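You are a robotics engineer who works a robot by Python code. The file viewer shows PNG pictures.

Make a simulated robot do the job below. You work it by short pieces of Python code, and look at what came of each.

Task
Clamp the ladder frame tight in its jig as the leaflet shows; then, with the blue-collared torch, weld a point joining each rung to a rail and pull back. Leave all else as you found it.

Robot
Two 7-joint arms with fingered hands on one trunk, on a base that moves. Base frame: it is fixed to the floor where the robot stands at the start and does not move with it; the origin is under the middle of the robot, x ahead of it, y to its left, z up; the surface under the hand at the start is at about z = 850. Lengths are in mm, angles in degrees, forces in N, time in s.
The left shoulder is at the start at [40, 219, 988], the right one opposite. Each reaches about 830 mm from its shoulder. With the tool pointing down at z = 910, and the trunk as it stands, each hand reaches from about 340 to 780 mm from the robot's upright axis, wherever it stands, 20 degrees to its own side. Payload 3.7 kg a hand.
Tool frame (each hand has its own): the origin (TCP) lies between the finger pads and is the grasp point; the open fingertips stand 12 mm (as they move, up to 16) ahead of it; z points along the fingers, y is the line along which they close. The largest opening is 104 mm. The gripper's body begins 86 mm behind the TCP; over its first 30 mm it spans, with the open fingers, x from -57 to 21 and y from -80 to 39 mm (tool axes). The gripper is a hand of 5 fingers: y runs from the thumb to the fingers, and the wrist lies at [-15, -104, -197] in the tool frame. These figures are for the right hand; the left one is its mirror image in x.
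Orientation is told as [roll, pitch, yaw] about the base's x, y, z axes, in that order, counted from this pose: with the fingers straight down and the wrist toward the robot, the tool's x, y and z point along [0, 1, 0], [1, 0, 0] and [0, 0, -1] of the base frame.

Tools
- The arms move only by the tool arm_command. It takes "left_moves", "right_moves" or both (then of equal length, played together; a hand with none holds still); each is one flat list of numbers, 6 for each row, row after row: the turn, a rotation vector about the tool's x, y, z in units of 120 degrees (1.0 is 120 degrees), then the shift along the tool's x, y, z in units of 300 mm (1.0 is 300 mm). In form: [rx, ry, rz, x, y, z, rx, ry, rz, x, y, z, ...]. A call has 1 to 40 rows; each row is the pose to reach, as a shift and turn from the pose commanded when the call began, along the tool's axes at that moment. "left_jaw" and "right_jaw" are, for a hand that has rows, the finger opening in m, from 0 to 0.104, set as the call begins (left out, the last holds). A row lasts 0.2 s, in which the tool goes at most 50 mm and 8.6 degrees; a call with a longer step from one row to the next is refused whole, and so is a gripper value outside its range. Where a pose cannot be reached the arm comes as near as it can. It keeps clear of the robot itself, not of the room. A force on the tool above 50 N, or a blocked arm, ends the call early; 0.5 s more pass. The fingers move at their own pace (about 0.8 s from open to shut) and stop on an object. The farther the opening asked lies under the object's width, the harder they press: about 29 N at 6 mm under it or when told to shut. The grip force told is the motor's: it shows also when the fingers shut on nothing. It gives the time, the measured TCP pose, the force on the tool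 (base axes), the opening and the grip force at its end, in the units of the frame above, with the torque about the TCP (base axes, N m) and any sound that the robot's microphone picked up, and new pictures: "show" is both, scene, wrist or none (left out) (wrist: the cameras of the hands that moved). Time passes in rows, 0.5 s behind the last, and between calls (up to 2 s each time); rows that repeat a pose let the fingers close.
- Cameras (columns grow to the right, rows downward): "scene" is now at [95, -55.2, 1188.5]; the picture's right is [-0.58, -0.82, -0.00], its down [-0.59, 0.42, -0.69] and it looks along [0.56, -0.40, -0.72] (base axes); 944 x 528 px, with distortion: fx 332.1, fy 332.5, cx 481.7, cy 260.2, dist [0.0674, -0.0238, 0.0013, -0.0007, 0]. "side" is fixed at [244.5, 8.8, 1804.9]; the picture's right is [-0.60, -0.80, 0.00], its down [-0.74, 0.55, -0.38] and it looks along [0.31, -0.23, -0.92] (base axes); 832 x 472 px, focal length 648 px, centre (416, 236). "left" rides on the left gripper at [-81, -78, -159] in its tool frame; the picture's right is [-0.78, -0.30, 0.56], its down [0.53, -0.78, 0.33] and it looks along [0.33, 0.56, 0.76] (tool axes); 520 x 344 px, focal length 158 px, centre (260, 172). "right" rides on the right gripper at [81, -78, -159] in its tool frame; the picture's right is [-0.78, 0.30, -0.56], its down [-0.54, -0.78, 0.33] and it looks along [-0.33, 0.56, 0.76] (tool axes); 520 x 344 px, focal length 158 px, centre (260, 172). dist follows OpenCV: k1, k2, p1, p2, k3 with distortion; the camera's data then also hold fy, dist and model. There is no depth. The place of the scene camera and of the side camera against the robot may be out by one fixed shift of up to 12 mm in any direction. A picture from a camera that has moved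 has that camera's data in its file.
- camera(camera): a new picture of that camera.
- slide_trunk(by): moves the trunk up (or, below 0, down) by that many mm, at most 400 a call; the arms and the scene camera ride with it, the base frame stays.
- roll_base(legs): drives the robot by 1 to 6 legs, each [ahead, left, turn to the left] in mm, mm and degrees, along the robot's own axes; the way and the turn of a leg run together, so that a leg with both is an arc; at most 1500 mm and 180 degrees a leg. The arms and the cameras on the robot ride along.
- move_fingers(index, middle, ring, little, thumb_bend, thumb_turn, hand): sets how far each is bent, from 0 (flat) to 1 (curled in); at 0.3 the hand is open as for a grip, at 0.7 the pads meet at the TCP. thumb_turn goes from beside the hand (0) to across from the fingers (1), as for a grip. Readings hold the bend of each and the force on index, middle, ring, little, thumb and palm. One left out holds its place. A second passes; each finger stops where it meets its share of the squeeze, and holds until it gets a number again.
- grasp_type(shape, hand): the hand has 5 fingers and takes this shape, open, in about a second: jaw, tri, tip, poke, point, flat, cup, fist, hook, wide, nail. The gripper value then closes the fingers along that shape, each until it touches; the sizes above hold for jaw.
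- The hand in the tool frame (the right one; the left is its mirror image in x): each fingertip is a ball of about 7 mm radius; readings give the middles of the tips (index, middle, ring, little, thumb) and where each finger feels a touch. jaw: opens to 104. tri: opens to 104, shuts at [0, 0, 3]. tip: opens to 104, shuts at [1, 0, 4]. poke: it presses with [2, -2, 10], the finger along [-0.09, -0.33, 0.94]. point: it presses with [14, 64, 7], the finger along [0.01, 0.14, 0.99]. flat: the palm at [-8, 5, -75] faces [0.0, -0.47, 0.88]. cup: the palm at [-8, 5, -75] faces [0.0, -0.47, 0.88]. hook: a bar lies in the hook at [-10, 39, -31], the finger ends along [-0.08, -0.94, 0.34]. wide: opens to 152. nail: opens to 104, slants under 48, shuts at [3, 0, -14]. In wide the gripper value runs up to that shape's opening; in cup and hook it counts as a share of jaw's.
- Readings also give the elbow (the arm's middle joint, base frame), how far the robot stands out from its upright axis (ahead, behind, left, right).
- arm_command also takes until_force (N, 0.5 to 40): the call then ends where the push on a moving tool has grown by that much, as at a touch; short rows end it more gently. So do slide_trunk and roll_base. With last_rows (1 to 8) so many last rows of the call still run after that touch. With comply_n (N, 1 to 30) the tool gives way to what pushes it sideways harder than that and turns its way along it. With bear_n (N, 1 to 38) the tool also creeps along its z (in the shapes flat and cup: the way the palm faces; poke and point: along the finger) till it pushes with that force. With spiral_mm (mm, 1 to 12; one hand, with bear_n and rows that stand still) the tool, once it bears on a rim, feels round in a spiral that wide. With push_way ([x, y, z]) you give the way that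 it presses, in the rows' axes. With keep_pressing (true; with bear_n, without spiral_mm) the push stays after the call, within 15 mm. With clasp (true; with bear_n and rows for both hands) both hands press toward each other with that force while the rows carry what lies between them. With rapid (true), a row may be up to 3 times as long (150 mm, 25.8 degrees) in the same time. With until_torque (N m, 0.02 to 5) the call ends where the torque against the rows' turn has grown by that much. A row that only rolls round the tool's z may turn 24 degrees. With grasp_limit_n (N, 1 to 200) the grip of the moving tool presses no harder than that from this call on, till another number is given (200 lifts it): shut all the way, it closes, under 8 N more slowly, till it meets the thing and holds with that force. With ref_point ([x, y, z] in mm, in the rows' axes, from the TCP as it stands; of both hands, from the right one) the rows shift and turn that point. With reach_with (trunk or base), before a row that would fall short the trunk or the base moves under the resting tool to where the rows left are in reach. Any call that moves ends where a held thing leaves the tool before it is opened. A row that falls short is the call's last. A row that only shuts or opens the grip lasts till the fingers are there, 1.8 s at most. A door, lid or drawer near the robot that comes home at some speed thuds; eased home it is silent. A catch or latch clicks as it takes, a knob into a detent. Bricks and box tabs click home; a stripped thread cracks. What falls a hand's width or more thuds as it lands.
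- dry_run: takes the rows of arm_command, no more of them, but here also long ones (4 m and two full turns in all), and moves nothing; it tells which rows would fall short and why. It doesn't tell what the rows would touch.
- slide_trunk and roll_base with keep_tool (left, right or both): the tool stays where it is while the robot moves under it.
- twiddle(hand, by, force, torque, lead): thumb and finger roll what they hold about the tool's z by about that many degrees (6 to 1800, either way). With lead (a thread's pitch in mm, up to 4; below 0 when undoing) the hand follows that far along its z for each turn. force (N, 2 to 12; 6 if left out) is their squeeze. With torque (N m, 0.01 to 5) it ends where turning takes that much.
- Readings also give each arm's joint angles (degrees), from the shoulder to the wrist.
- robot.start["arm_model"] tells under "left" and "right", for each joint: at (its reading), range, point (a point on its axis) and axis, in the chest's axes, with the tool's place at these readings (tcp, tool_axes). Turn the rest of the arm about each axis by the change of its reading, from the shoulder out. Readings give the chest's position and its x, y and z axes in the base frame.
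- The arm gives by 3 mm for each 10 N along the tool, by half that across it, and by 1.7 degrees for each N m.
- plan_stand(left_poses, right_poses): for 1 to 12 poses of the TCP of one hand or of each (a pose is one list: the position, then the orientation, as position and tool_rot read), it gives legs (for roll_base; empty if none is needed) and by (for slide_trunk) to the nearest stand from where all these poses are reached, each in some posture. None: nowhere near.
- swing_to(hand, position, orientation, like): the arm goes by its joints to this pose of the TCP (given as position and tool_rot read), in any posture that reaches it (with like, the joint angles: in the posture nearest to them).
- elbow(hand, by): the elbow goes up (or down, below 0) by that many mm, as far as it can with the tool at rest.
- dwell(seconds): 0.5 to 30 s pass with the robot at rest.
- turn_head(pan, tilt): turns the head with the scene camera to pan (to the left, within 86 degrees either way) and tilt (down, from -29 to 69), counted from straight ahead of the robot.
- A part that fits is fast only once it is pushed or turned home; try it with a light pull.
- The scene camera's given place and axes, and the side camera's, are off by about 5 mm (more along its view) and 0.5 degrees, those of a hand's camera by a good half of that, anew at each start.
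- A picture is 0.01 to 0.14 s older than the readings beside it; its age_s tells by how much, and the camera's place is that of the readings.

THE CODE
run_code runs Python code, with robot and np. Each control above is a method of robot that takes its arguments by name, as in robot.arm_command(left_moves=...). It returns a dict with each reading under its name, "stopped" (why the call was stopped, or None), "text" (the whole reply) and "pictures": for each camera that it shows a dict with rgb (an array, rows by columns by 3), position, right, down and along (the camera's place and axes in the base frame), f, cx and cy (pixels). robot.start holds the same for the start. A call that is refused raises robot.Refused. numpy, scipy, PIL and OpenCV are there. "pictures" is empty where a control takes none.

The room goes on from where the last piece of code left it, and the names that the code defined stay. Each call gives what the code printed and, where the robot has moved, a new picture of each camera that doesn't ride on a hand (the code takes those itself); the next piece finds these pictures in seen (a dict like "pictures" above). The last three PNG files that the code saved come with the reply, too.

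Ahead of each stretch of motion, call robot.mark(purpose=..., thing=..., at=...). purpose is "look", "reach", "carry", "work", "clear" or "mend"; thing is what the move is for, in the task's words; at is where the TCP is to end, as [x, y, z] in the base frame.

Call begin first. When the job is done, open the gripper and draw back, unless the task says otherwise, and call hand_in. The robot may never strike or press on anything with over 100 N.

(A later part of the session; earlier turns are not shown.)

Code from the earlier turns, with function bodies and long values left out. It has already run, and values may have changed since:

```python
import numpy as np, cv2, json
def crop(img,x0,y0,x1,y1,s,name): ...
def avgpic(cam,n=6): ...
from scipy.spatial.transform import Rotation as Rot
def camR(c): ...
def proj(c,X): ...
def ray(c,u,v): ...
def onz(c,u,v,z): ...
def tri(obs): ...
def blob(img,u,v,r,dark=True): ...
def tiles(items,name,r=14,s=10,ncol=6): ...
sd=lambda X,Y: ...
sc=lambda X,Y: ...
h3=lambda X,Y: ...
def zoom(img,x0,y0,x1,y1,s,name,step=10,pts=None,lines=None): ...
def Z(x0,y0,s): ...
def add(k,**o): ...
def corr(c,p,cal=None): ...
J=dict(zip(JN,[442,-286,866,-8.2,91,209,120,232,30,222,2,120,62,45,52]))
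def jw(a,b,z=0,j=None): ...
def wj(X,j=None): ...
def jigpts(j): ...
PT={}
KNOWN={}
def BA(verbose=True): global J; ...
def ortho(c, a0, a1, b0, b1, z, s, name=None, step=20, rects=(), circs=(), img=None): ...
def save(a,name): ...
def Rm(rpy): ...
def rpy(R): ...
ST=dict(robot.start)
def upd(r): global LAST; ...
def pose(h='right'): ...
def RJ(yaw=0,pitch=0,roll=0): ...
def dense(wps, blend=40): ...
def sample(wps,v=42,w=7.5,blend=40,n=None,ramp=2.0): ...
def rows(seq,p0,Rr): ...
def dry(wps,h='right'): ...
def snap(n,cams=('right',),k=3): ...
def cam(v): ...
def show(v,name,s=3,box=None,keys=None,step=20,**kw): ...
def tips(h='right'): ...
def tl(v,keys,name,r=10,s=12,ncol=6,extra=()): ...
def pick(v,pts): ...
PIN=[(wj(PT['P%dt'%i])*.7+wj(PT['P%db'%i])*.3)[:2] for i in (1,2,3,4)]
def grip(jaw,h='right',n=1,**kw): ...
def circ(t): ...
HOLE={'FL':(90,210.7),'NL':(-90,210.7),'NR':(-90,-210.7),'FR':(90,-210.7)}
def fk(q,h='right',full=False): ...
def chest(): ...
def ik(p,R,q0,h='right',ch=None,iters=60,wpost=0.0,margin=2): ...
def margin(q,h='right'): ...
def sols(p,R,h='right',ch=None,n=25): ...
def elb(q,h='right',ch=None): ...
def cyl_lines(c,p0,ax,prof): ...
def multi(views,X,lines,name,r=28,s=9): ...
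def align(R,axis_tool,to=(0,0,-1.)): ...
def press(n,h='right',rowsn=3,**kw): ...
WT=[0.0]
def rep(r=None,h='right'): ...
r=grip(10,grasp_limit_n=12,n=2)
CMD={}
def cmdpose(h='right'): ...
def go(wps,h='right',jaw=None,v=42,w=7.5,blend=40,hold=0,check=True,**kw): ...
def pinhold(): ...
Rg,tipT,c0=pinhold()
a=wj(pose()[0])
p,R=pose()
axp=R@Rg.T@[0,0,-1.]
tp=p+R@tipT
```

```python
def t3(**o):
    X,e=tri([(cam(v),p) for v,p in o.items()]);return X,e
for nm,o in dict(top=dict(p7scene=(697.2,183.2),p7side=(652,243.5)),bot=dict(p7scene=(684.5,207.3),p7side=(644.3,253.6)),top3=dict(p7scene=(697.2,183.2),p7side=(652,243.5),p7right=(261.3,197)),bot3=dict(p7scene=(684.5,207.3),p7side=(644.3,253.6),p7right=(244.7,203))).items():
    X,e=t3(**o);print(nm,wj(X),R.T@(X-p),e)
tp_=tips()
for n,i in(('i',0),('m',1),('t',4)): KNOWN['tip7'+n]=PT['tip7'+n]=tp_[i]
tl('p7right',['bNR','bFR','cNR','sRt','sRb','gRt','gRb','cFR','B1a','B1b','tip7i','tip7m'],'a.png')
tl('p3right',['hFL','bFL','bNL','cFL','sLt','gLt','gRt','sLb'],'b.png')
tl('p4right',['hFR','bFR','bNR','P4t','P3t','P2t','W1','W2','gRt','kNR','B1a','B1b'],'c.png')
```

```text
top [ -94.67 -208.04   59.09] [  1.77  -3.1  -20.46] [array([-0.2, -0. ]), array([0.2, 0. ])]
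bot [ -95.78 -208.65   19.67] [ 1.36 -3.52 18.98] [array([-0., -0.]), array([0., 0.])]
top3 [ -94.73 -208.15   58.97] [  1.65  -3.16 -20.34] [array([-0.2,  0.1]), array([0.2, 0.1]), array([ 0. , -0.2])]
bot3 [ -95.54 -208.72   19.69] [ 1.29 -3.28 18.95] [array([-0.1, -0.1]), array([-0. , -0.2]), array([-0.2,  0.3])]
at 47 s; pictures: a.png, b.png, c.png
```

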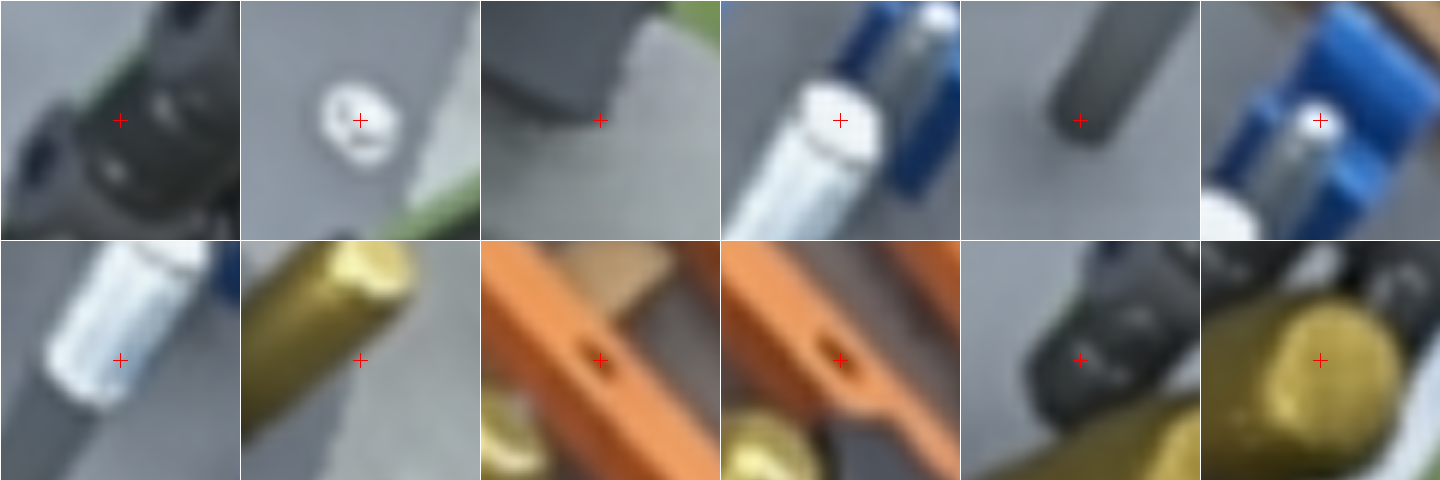

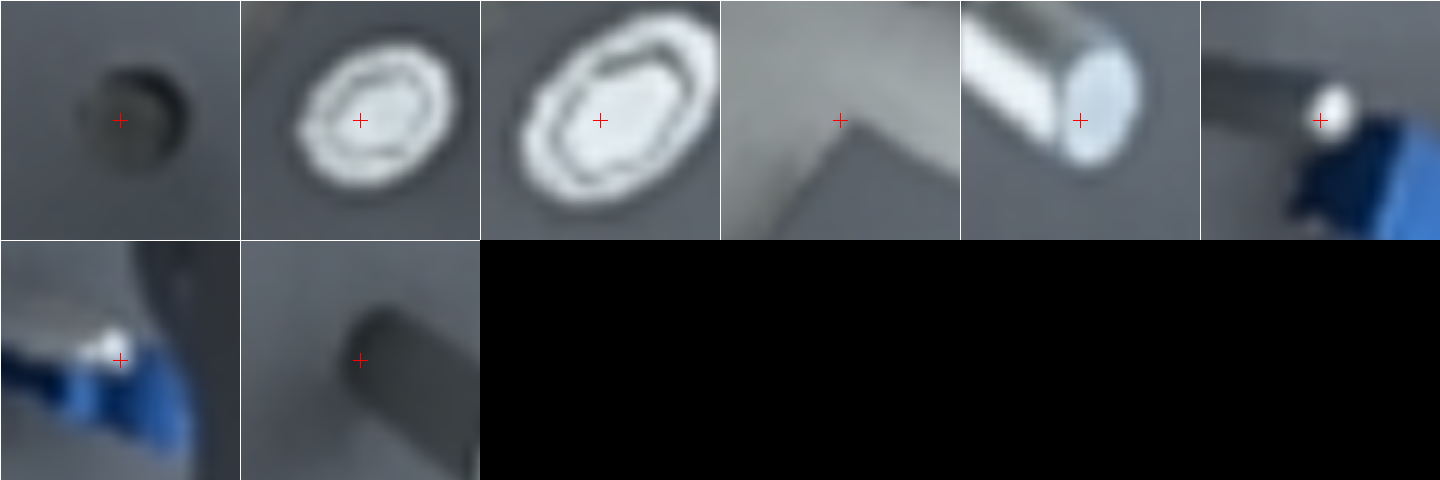

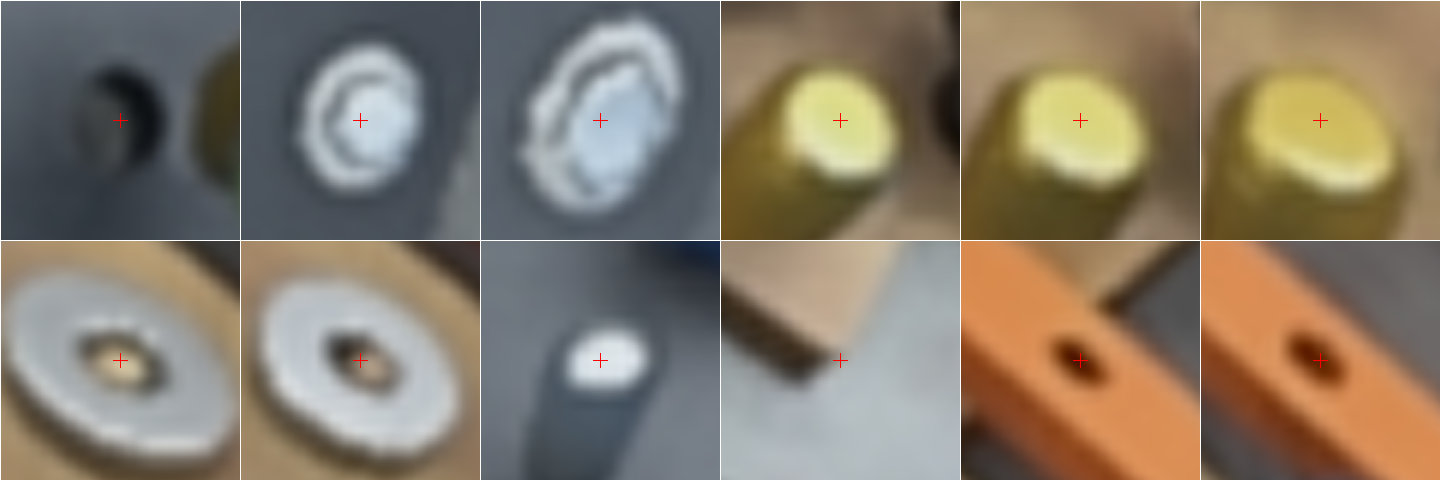

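```python
tipT=R.T@(jw(-95.7,-208.9,9.7)-p);print(tipT)
r=go([(jw(*HOLE['NR'],3)-R@tipT,R,2),(jw(*HOLE['NR'],-12.5)-R@tipT,R)],v=4,until_force=4)
p,R=pose();print('tip',wj(p+R@tipT))
snap('p8',('right','scene','side'))
PINPROF=[(0,6.5),(6,9.7),(40,9.7)]
multi(['p8scene','p8right','p8side'],jw(*HOLE['NR'],20),lambda c:cyl_lines(c,jw(*HOLE['NR'],40),[0,0,-1],PINPROF),'a.png',r=25,s=10)
```

```text
[ 1.16 -3.27 28.95]
t 49.2 | jig [ -86.9 -212.6   21.2] rot [-0.3  1.   0.1] F [-0.7, -0.2, -1.1] T [-0.01, 0.03, 0.0] gap 13.8 grip 12.0 ff [5.8, 4.9, 0.1, 0.0, 10.6, 0.1] | stop stopped in row 9 (right hand): the force on the tool changed by as much as was asked; the commanded pose now lies on the row's line, as far along as the tool got
     {'right_touch': [[6.0, 8.2, 4.1], [-6.6, 7.4, 2.8], None, None, [0.7, -10.2, 2.0]]}
tip [ -90.66 -211.62   -7.7 ]
at 49 s; pictures: scene, side, a.png
```

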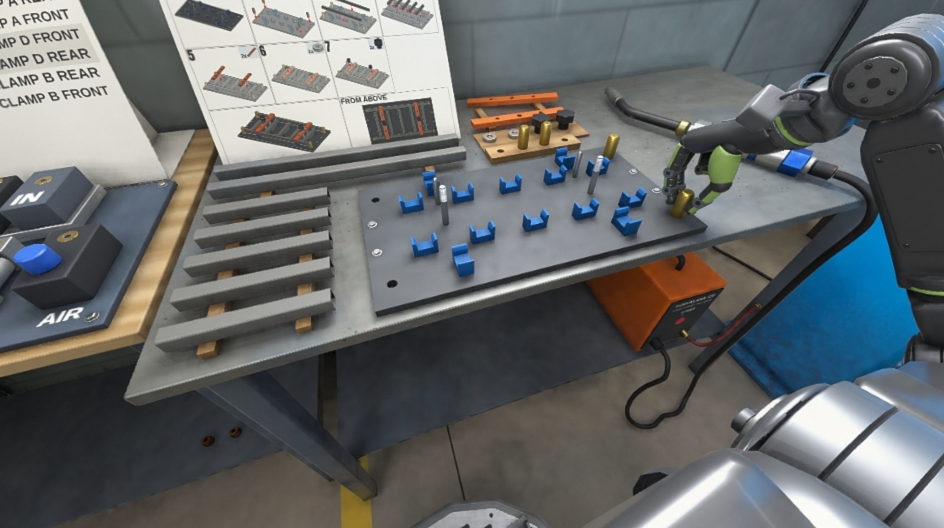

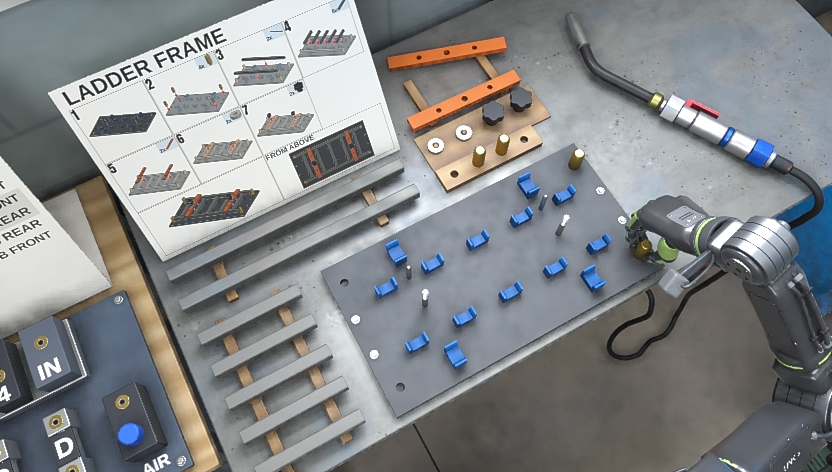

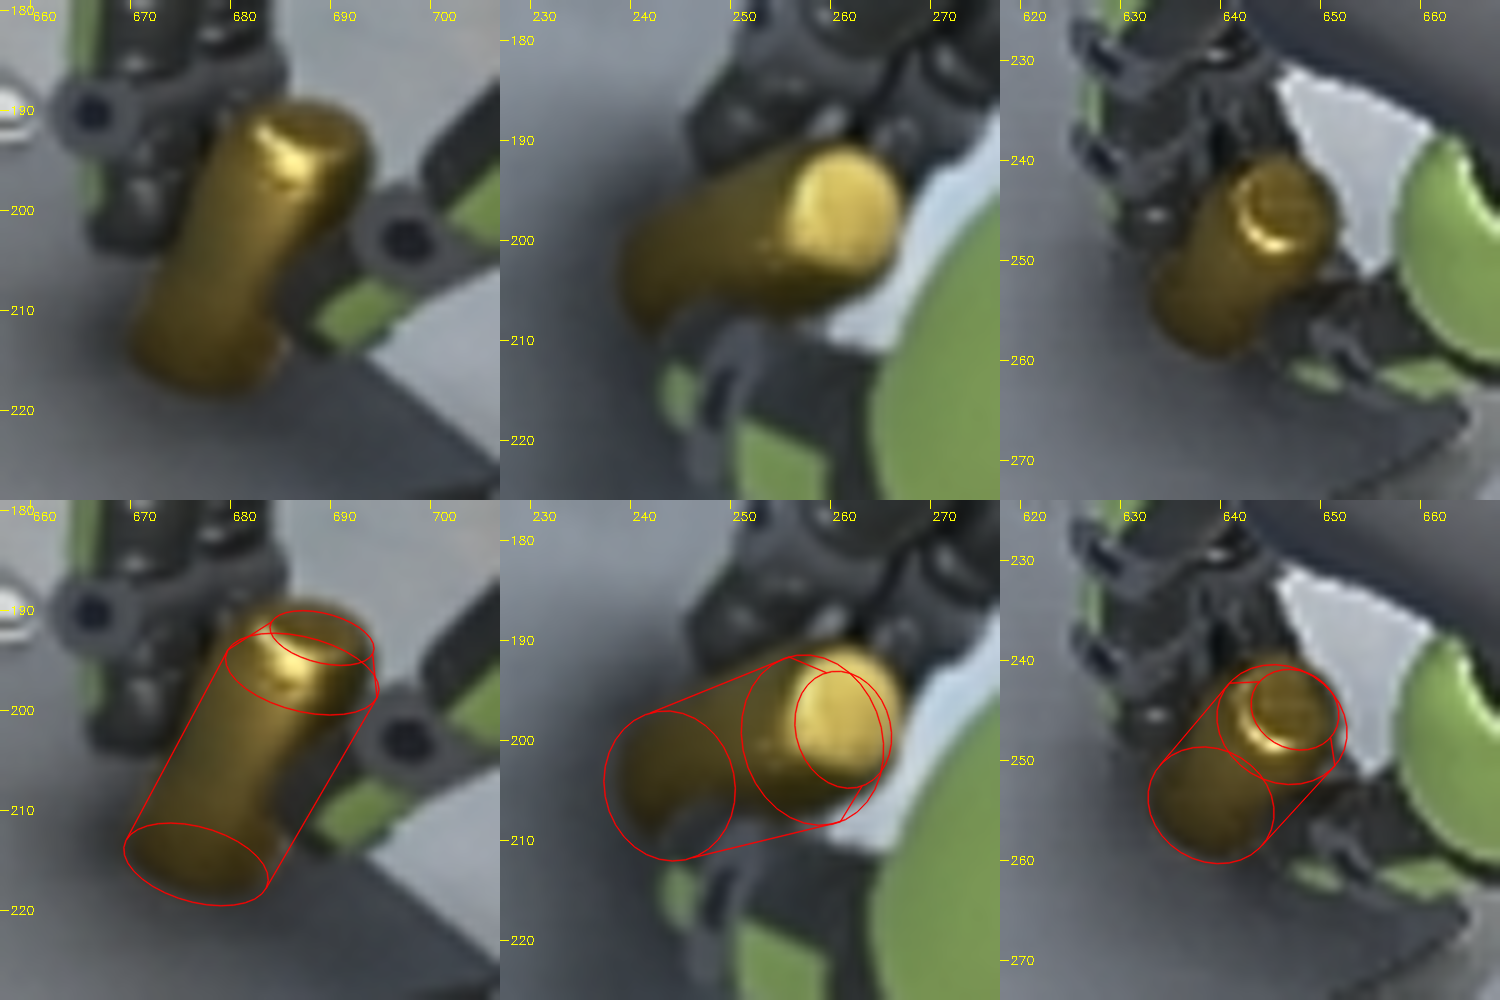

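```python
WT[0]=0
p,R=pose();a=wj(p)
robot.mark(purpose='clear',thing='second locating pin',at=list(jw(-70,-225,170)))
grip(38)
go([(jw(a[0],a[1],70),RJ(),15),(jw(-70,-225,170),RJ())],v=36)
qA=np.array(ST['right_joint angles']);print(qA,ST['right_elbow'])
cp,cR=chest()
def swingpath(q0,q1):
    return np.array([wj(cp+cR@fk(q0+(q1-q0)*t)[0]) for t in np.linspace(0,1,11)])
for tgt in [jw(*PIN[2],130),jw(60,-200,170),jw(-70,-225,170)]:
    o=[q for q in sols(tgt,RJ(),n=60) if q[1]<90 and q[5]<0 and q[0]>30]
    best=[]
    for q in o:
        Pp=swingpath(qA,q);d=Pp[-1]-Pp[0];t=np.clip((Pp-Pp[0])@d/max(d@d,1),0,1);dev=np.linalg.norm(Pp-Pp[0]-np.outer(t,d),axis=1).max()
        best.append((dev,Pp[:,2].min(),q))
    best.sort(key=lambda x:x[0]);print(wj(tgt))
    for b in best[:3]: print('  dev %.0f zmin %.0f'%b[:2],b[2].round(),elb(b[2]).round())
    if best: print(swingpath(qA,best[0][2]).round()[::2])
```

```text
t 50.8 | jig [ -88.2 -212.1   22.3] rot [-0.2  1.   0.1] F [0.0, 0.6, -0.3] T [0.01, -0.01, -0.03] gap 39.8 grip 0.0 ff [0.0, 0.0, 0.1, 0.0, 0.1, 0.0]  
     {'right_mean force': [-0.57, -0.08, -0.08]}
   tips [[9.4, 26.1, 3.8], [-9.4, 26.2, 3.6], [-26.2, -7.7, -57.5], [-36.5, -8.4, -63.2], [0.6, -26.9, 3.1]]
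t 52.5 | jig [ -68.1 -225.5  170.1] rot [ 0.1  0.  -0. ] F [0.1, -0.1, 0.1] T [0.0, 0.04, 0.06] gap 39.7 grip 0.0 ff [0.0, 0.1, 0.0, 0.1, 0.0, 0.0]  
[  -9.3   90.6   60.4   99.8   87.9 -105.    15.9] [54.5, -536.3, 1006.2]
[ 170.15 -120.31  130.  ]
  dev 95 zmin 55 [110.  54. -82.  64.  79. -82.  17.] [ 227. -463. 1058.]
  dev 105 zmin 56 [ 97.  51. -57.  64.  65. -90.  14.] [ 247. -454. 1023.]
  dev 105 zmin 56 [ 97.  51. -57.  64.  65. -90.  14.] [ 247. -454. 1023.]
[[ -70. -223.  173.]
 [ -37. -244.  120.]
 [  17. -222.   73.]
 [  78. -171.   55.]
 [ 131. -126.   72.]
 [ 170. -120.  130.]]
[  60. -200.  170.]
  dev 50 zmin 122 [119.  72. -80.  79.  82. -93.  13.] [ 138. -513. 1047.]
  dev 70 zmin 111 [ 150.   70. -122.   79.   95.  -82.   14.] [ 110. -509. 1089.]
  dev 76 zmin 114 [  83.   60.  -22.   79.   58. -112.    6.] [ 206. -487.  986.]
[[ -70. -223.  173.]
 [ -52. -237.  147.]
 [ -23. -231.  127.]
 [  12. -212.  122.]
 [  42. -196.  137.]
 [  60. -200.  170.]]
[ -70. -225.  170.]
  dev 1 zmin 170 [  71.   90.  -19.  100.   87. -105.   16.] [  52. -534. 1003.]
  dev 1 zmin 170 [  66.   90.  -15.  100.   87. -105.   16.] [  53. -534. 1002.]
  dev 2 zmin 169 [ 166.   90. -115.  100.   88. -105.   16.] [  51. -534. 1004.]
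[[ -70. -223.  173.]
 [ -71. -225.  172.]
 [ -71. -226.  171.]
 [ -71. -226.  170.]
 [ -71. -226.  170.]
 [ -70. -225.  170.]]
at 53 s; pictures: scene, side
```

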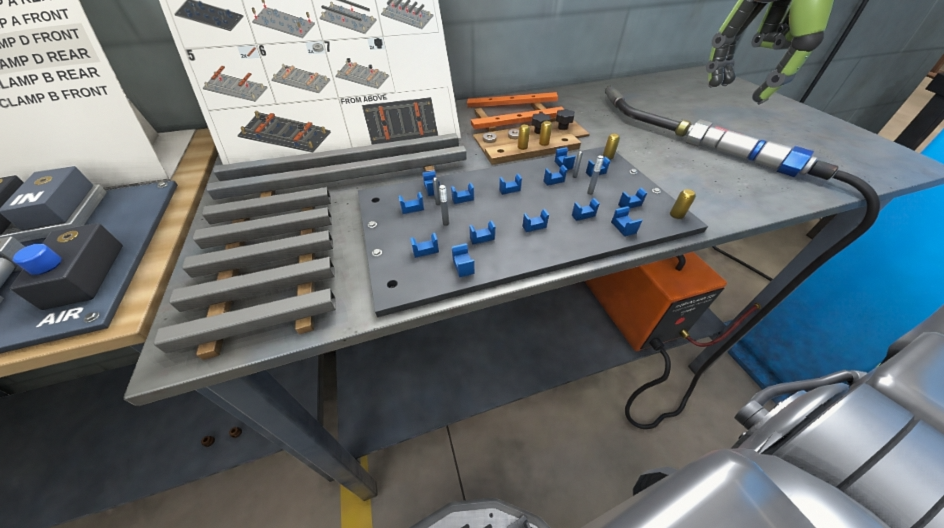

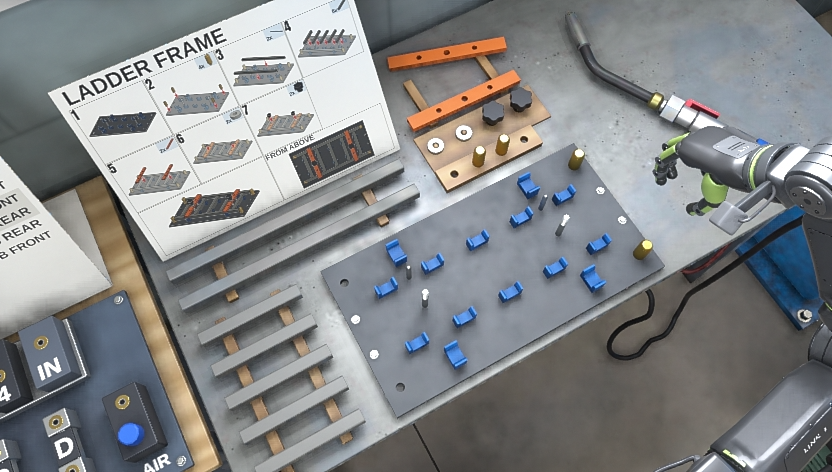

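```python
robot.mark(purpose='reach',thing='third locating pin',at=list(jw(*PIN[2],25)))
r=upd(robot.swing_to(hand='right',position=[float(x) for x in jw(60,-200,170)],orientation=[0,0,float(J['yaw'])],like=[112,71,-72,79,80,-95,13]));rep(r);print(r['right_joint angles'],r['right_elbow'])
go([(jw(*PIN[2],85),RJ(),25),(jw(*PIN[2],25),RJ())],v=34,hold=1);print(ST['right_joint angles'],ST['right_elbow'])
r=grip(10,grasp_limit_n=12,n=2);print(circ(r['right_touch']))
```

```text
t 57.2 | jig [  61.8 -199.6  171.2] rot [-0.2  0.   0.1] F [-0.1, -0.6, -0.6] T [0.0, 0.03, -0.03] gap 39.7 grip 0.1 ff [0.1, 0.0, 0.1, 0.0, 0.0, 0.0]  
[110.7, 70.9, -67.7, 79.5, 78.6, -96.7, 13.0] [150.5, -511.8, 1034.5]
t 59.9 | jig [ 168.5 -120.1   24.6] rot [0.4 0.1 0.1] F [-0.2, -0.1, -0.2] T [0.03, 0.02, 0.03] gap 39.7 grip 0.1 ff [0.0, 0.0, 0.1, 0.1, 0.0, 0.0]  
[92.1, 61.0, -73.4, 76.4, 72.6, -73.8, 22.9] [212.4, -486.5, 999.5]
t 61.2 | jig [ 168.2 -121.    24.7] rot [0.4 0.1 0.2] F [1.1, 0.0, -0.2] T [-0.01, -0.02, -0.02] gap 15.1 grip 9.7 ff [3.7, 3.7, 0.1, 0.0, 6.1, 0.0]  
     {'right_mean force': [0.79, -0.17, 0.19], 'right_touch': [[5.9, 9.4, 3.5], [-6.6, 8.7, 4.4], None, None, [0.3, -9.1, 1.9]]}
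   tips [[8.7, 13.4, 4.2], [-9.1, 12.9, 3.6], [-24.3, -7.2, -58.4], [-36.4, -8.0, -64.0], [0.2, -15.3, 2.2]]
[ 0.1   1.06 10.16]
at 61 s; pictures: scene, side
```

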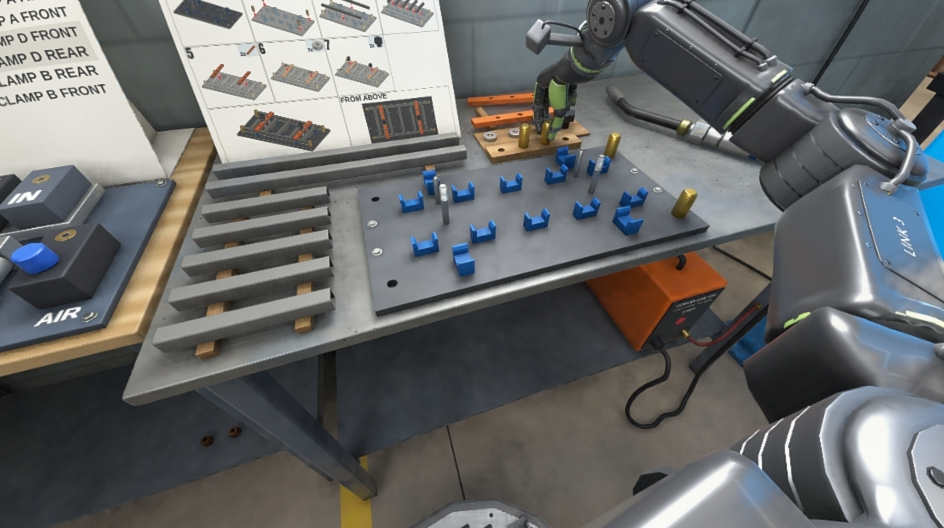

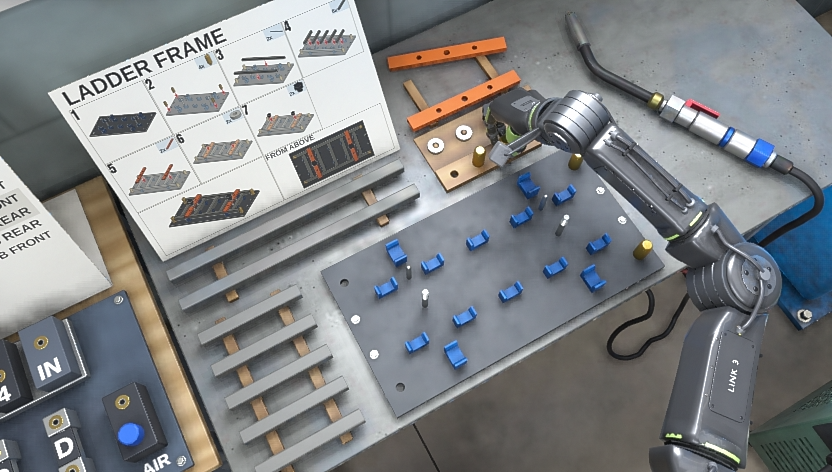

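```python
def carry_pin(hole,tag,zc=98,via=None):
    global Rg,tipT,p,R
    Rg,tipT,c0=pinhold();tipT=tipT+[0,-2.5,-1.5]
    a=wj(pose()[0]);WT[0]=1.0
    robot.mark(purpose='carry',thing='locating pin',at=list(jw(*HOLE[hole],-10)-Rg@tipT))
    go([(jw(a[0],a[1],zc),Rg,26)]+(via or [])+[(jw(*HOLE[hole],zc-36)-Rg@tipT,Rg,28),(jw(*HOLE[hole],8)-Rg@tipT,Rg)],v=36,hold=1)
    print(ST['right_joint angles'],circ(LAST['right_touch']),c0)
    snap(tag,('right','scene','side'));p,R=pose()
    axp=R@Rg.T@[0,0,-1.];tp=p+R@tipT;print('tip',wj(tp))
    multi([tag+'scene',tag+'right',tag+'side'],tp-axp*18,lambda c:cyl_lines(c,tp-axp*50,axp,[(0,6.5),(6,9.7),(40,9.7),(40,6),(50,6)])+cyl_lines(c,jw(*HOLE[hole]),[0,0,-1],[(0,6.4)])[:1],'a.png',r=25,s=10)
carry_pin('FL','p9')
```

```text
t 65.3 | jig [ 95.2 210.3  38.4] rot [0.3 0.1 0.1] F [0.0, 0.3, -0.3] T [0.0, 0.02, 0.0] gap 13.9 grip 12.0 ff [5.2, 5.1, 0.0, 0.1, 9.9, 0.0]  
     {'right_touch': [[6.1, 8.8, 4.2], [-7.3, 9.4, 4.2], None, None, [-0.2, -8.3, 1.6]]}
[97.2, 27.6, -78.6, 92.7, 61.9, -92.3, 69.5] [-0.93  1.68 10.01] [ 0.1   1.06 10.16]
tip [ 93.73 210.31   6.7 ]
at 65 s; pictures: scene, side, a.png
```

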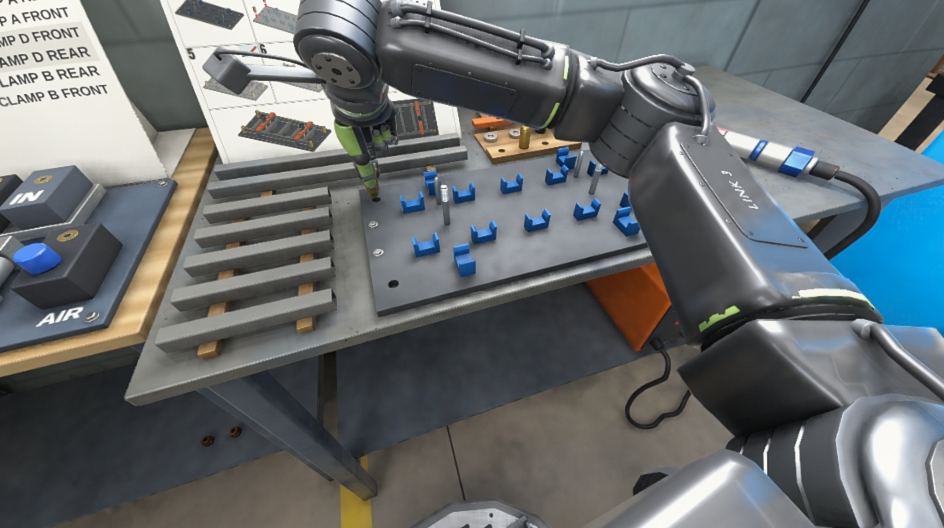

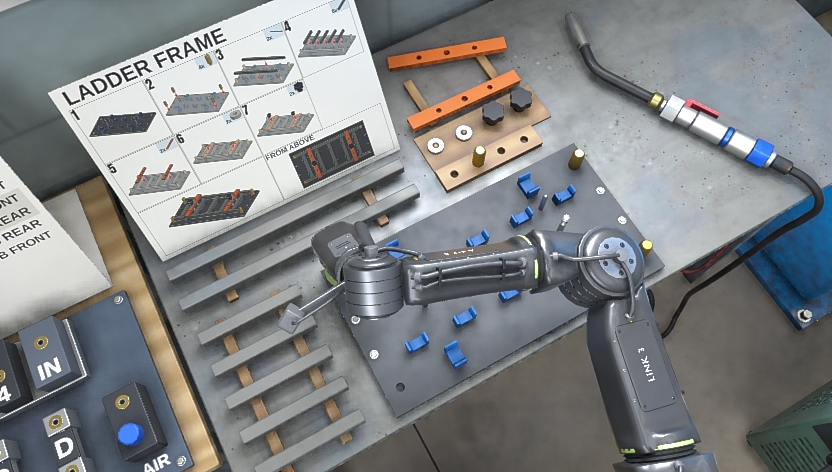

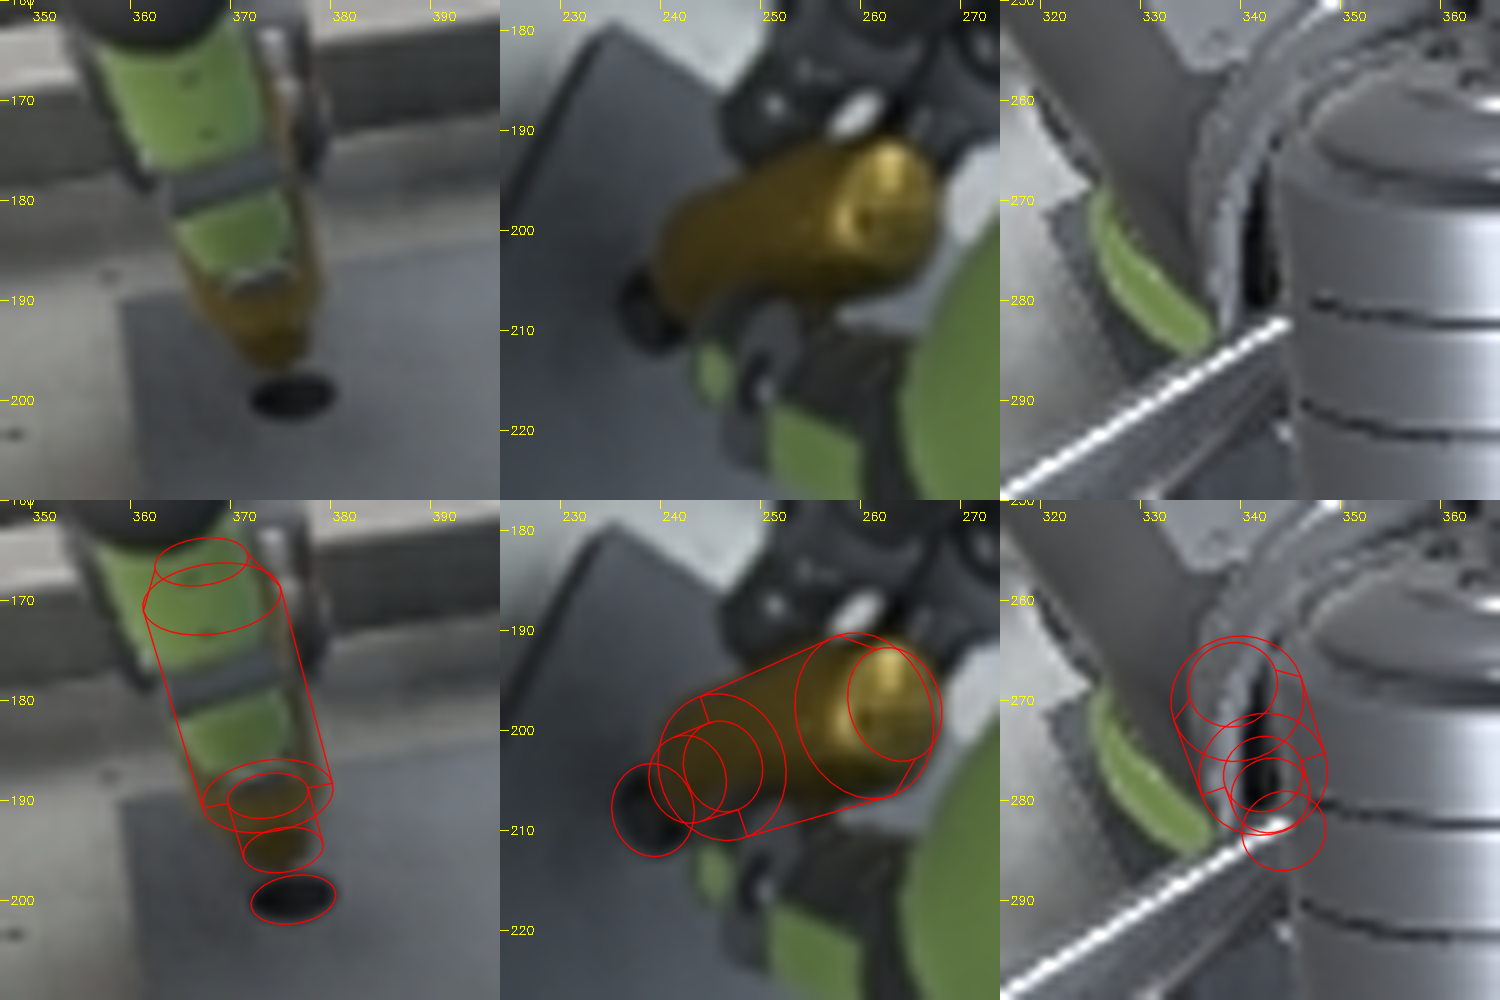

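```python
def cmdpose(h='right',k=1.0):
    Fv=np.array(ST[h+'_force'],float)+[0,0,WT[0]];p,R=pose(h)
    if CMD.get(h) is None: return p,R
    if np.linalg.norm(Fv)>2.0: return CMD[h]
    pc,Rc=CMD[h]
    return pc+(p-pc)*k,(Rot.from_matrix(Rc)*Rot.from_rotvec(Rot.from_matrix(Rc.T@R).as_rotvec()*k)).as_matrix()
def go(wps,h='right',jaw=None,v=42,w=7.5,blend=40,hold=0,check=True,k=None,**kw):
    if k is None: k=1.0 if np.linalg.norm(wps[-1][0]-pose(h)[0])<75 else .35
    p0,Rr=cmdpose(h,k);seq=sample([(p0,Rr)]+list(wps),v,w,blend);seq+=[seq[-1]]*hold
    assert len(seq)<=40,len(seq)
    a={h+'_moves':rows(seq,p0,Rr)}
    if check:
        t=robot.dry_run(**a)['text']
        if not t.startswith('every row is in reach'): print('NOT MOVED:',t);raise RuntimeError('reach')
    if jaw is not None: a[h+'_jaw']=jaw/1000
    r=upd(robot.arm_command(**a,**kw));rep(r,h)
    CMD[h]=None if (r.get('stopped') or 'bear_n' in kw or 'comply_n' in kw) else seq[-1]
    return r
def drop_pin(hole,tag):
    global p,R
    p,R=pose()
    r=go([(jw(*HOLE[hole],2.5)-R@tipT,R,2),(jw(*HOLE[hole],-13)-R@tipT,R)],v=4,until_force=4)
    p,R=pose();print('tip',wj(p+R@tipT))
    snap(tag,('right','scene'))
    multi([tag+'scene',tag+'right'],jw(*HOLE[hole],20),lambda c:cyl_lines(c,jw(*HOLE[hole],40),[0,0,-1],PINPROF),'a.png',r=25,s=8)
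tipT=tipT+[.7,0,0]
drop_pin('FL','p10')
```

```text
t 67.6 | jig [ 89.9 211.5  22. ] rot [0.3 0.1 0.1] F [1.1, -1.2, -0.5] T [-0.02, 0.0, -0.03] gap 14.5 grip 11.8 ff [6.1, 8.1, 0.0, 0.1, 10.3, 0.1] | stop stopped in row 8 (right hand): the force on the tool changed by as much as was asked; the commanded pose now lies on the row's line, as far along as the tool got
     {'right_touch': [[6.2, 9.7, 3.8], [-6.6, 9.0, 4.8], None, None, [0.1, -8.5, 2.1]]}
tip [ 88.5  212.28  -9.69]
at 68 s; pictures: scene, side, a.png
```

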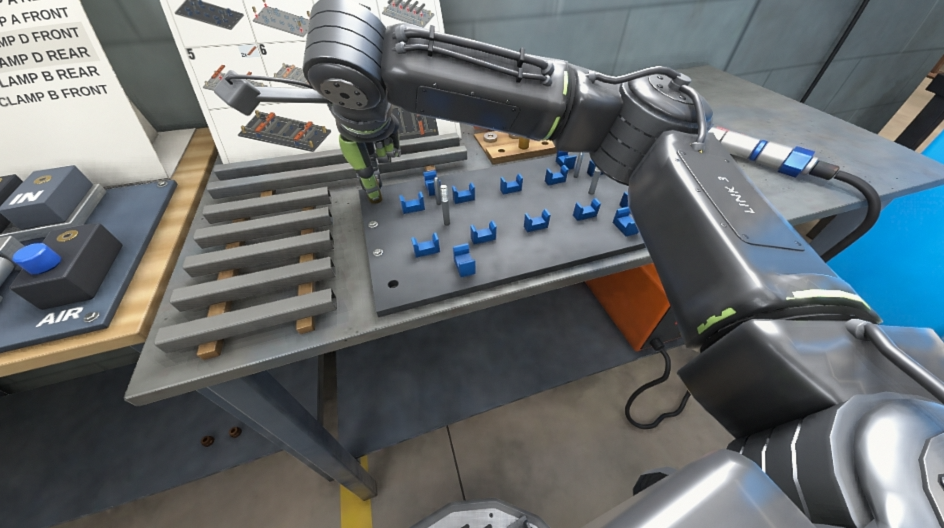

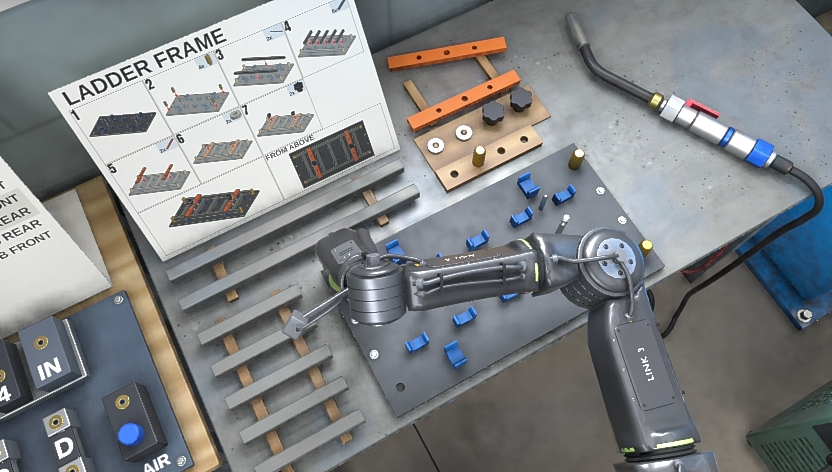

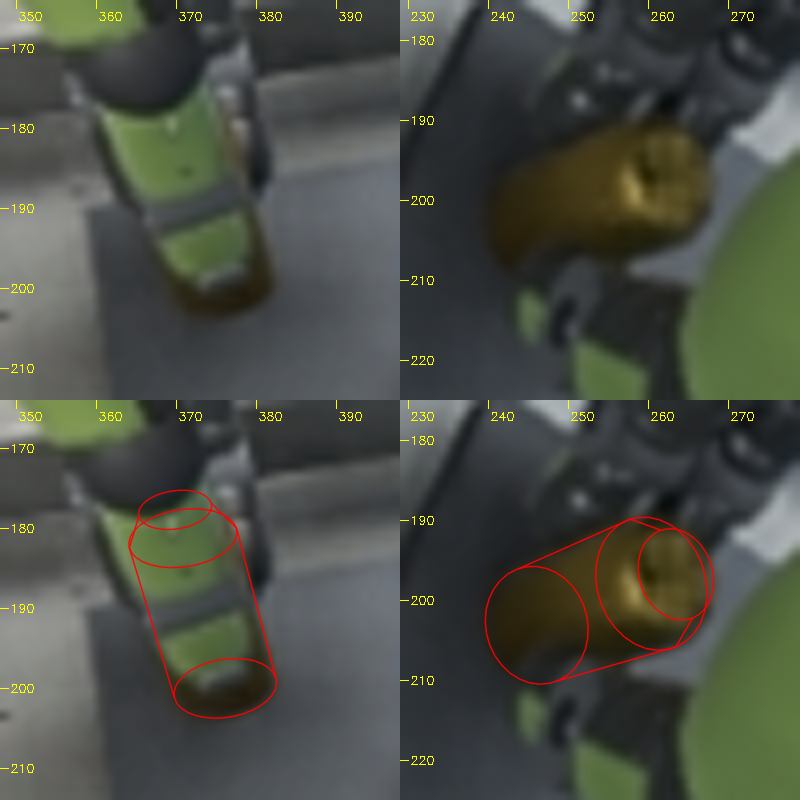

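```python
WT[0]=0;a=wj(pose()[0])
robot.mark(purpose='clear',thing='third locating pin',at=list(jw(a[0],a[1],80)))
grip(38)
robot.mark(purpose='reach',thing='fourth locating pin',at=list(jw(*PIN[1],25)))
go([(jw(a[0],a[1],88),RJ(),22),(jw(*PIN[1],88),RJ(),28),(jw(*PIN[1],25),RJ())],v=40,hold=1)
r=grip(10,grasp_limit_n=12,n=2);print(circ(r['right_touch']))
Rg,tipT,c0=pinhold();tipT=tipT+[0,-2.5,-1.5]
a=wj(pose()[0]);WT[0]=1.0;hole='NL';tag='p11'
Rn=Rot.from_euler('z',20,degrees=True).as_matrix()@Rg
robot.mark(purpose='carry',thing='fourth locating pin',at=list(jw(*HOLE[hole],-10)-Rn@tipT))
go([(jw(a[0],a[1],120),Rg,35),(jw(*HOLE[hole],92)-Rn@tipT,Rn,35),(jw(*HOLE[hole],8)-Rn@tipT,Rn)],v=38,hold=1)
print(ST['right_joint angles'],circ(LAST['right_touch']),c0)
snap(tag,('right','scene','side'));p,R=pose()
axp=R@Rg.T@[0,0,-1.];tp=p+R@tipT;print('tip',wj(tp))
multi([tag+'scene',tag+'right',tag+'side'],tp-axp*18,lambda c:cyl_lines(c,tp-axp*50,axp,[(0,6.5),(6,9.7),(40,9.7),(40,6),(50,6)])+cyl_lines(c,jw(*HOLE[hole]),[0,0,-1],[(0,6.4)])[:1],'a.png',r=25,s=10)
```

```text
t 69.1 | jig [ 89.1 211.4  21.6] rot [0.3 0.1 0.1] F [0.7, -0.2, -0.8] T [0.01, 0.05, 0.01] gap 37.0 grip 0.1 ff [0.0, 0.1, 0.0, 0.0, 0.0, 0.0]  
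     {'right_mean force': [0.24, -0.65, 0.39]}
   tips [[9.3, 26.2, 3.6], [-8.7, 26.2, 3.7], [-25.2, -7.2, -57.3], [-37.1, -6.8, -63.4], [-0.5, -26.7, 3.0]]
t 72.9 | jig [168.6 -73.7  25.7] rot [-0.1 -0.2 -0.2] F [0.5, 0.2, 0.2] T [0.0, -0.04, 0.04] gap 37.0 grip 0.0 ff [0.1, 0.0, 0.0, 0.0, 0.1, 0.0]  
t 74.2 | jig [169.1 -73.7  26.1] rot [-0.1 -0.2 -0.2] F [0.2, -0.1, -0.9] T [-0.02, 0.01, 0.0] gap 17.8 grip 7.9 ff [1.9, 4.0, 0.0, 0.1, 5.4, 0.0]  
     {'right_mean force': [0.06, -0.16, 0.24], 'right_touch': [[6.7, 10.2, 3.1], [-6.7, 11.0, 3.8], None, None, [-0.9, -8.0, 1.9]]}
   tips [[8.5, 13.8, 3.3], [-9.3, 15.4, 3.2], [-25.3, -6.9, -60.5], [-35.4, -8.1, -67.2], [1.1, -13.2, 2.2]]
[-0.48  2.51 10.52]
t 78.7 | jig [-89.5 212.1  37.9] rot [-0.3 -0.1 19.5] F [-1.0, 0.9, -1.2] T [-0.03, 0.01, -0.02] gap 16.0 grip 12.1 ff [3.8, 5.8, 0.1, 0.0, 8.9, 0.0]  
     {'right_touch': [[4.9, 10.7, 4.0], [-5.4, 10.9, 2.9], None, None, [-0.1, -7.6, 2.0]]}
[100.2, 35.7, -74.3, 130.6, 73.5, -96.7, 80.8] [-0.41  2.32  9.92] [-0.48  2.51 10.52]
tip [-89.3  211.47   4.8 ]
at 79 s; pictures: scene, side, a.png
```

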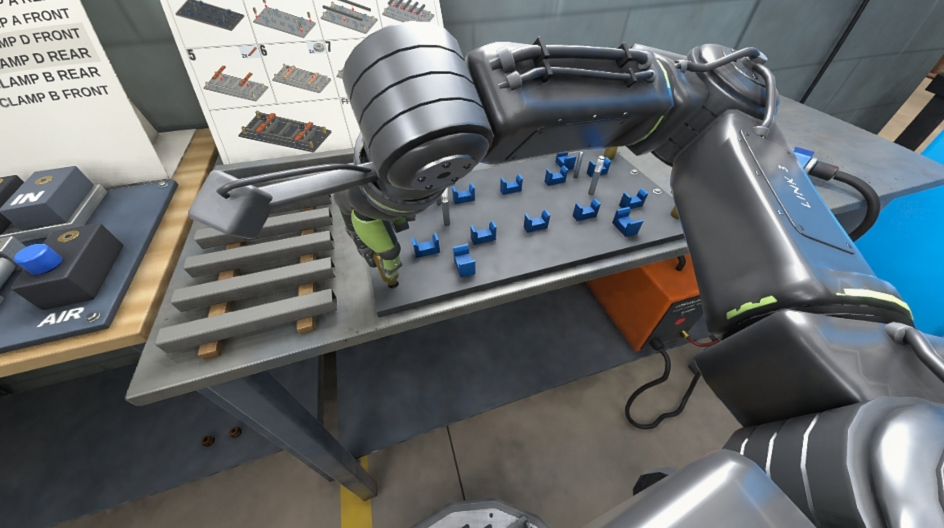

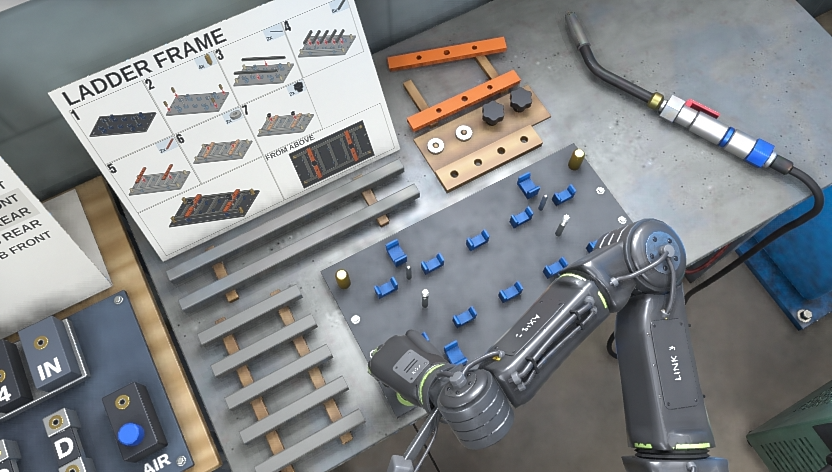

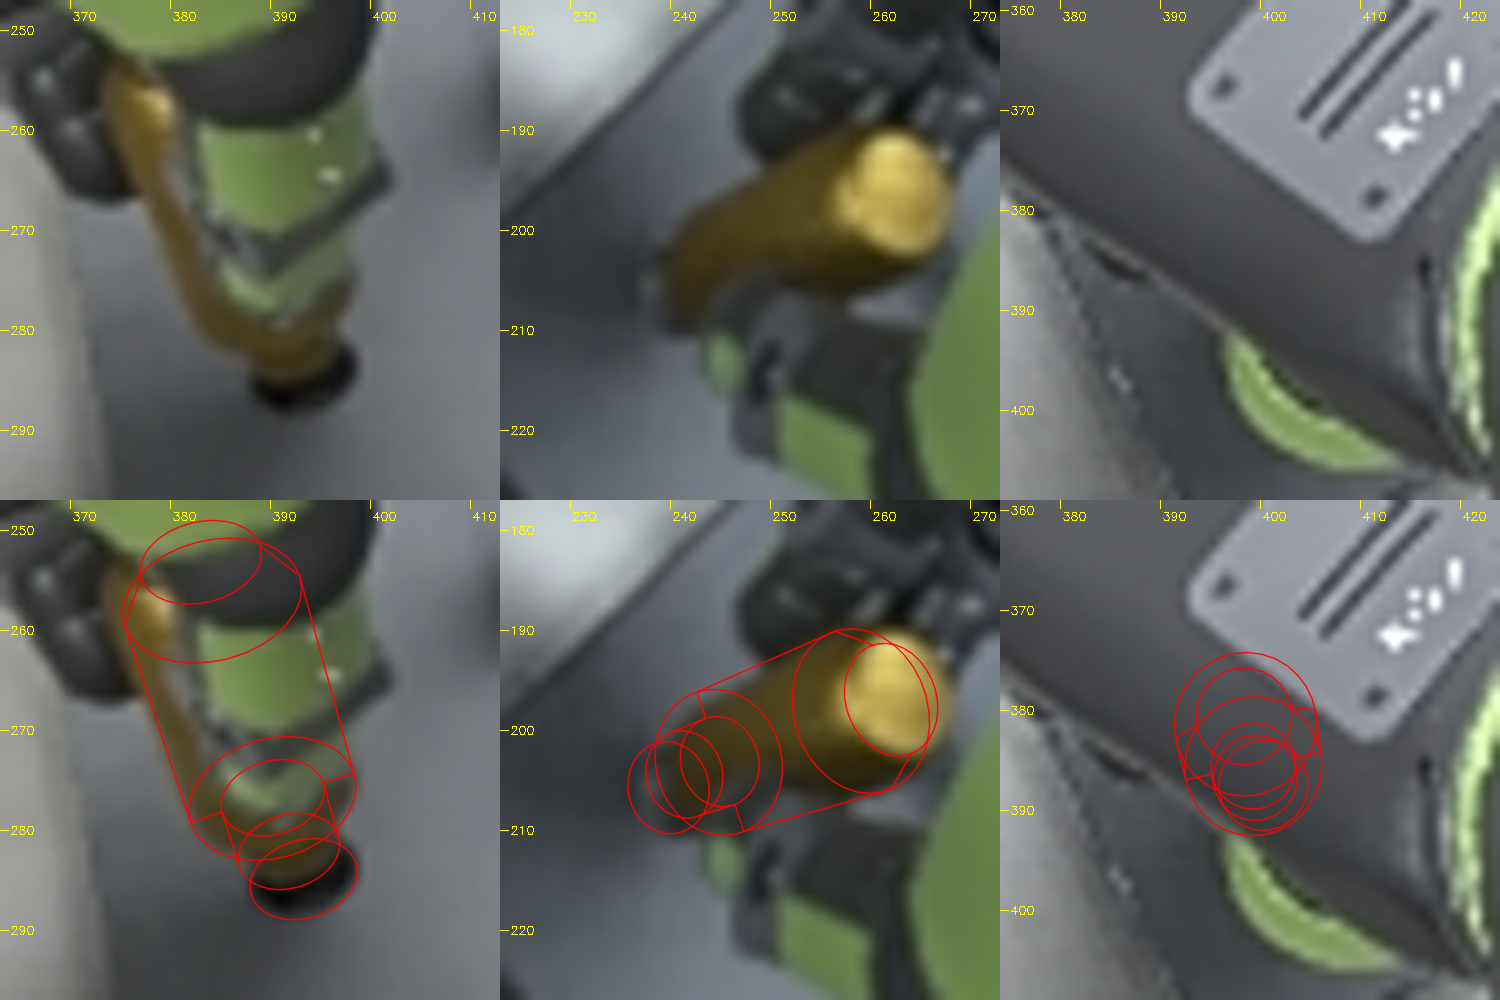

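```python
drop_pin('NL','p12')
```

```text
t 80.4 | jig [-90.3 211.1  22.5] rot [-0.3 -0.2 19.5] F [-0.1, -0.5, 1.6] T [0.02, -0.02, 0.0] gap 15.6 grip 11.8 ff [3.2, 5.8, 0.1, 0.0, 9.4, 0.0]  
     {'right_touch': [[5.8, 9.2, 2.8], [-7.9, 10.6, 3.1], None, None, [-1.8, -8.0, 1.6]]}
tip [-90.12 210.56 -10.6 ]
at 80 s; pictures: scene, side, a.png
```

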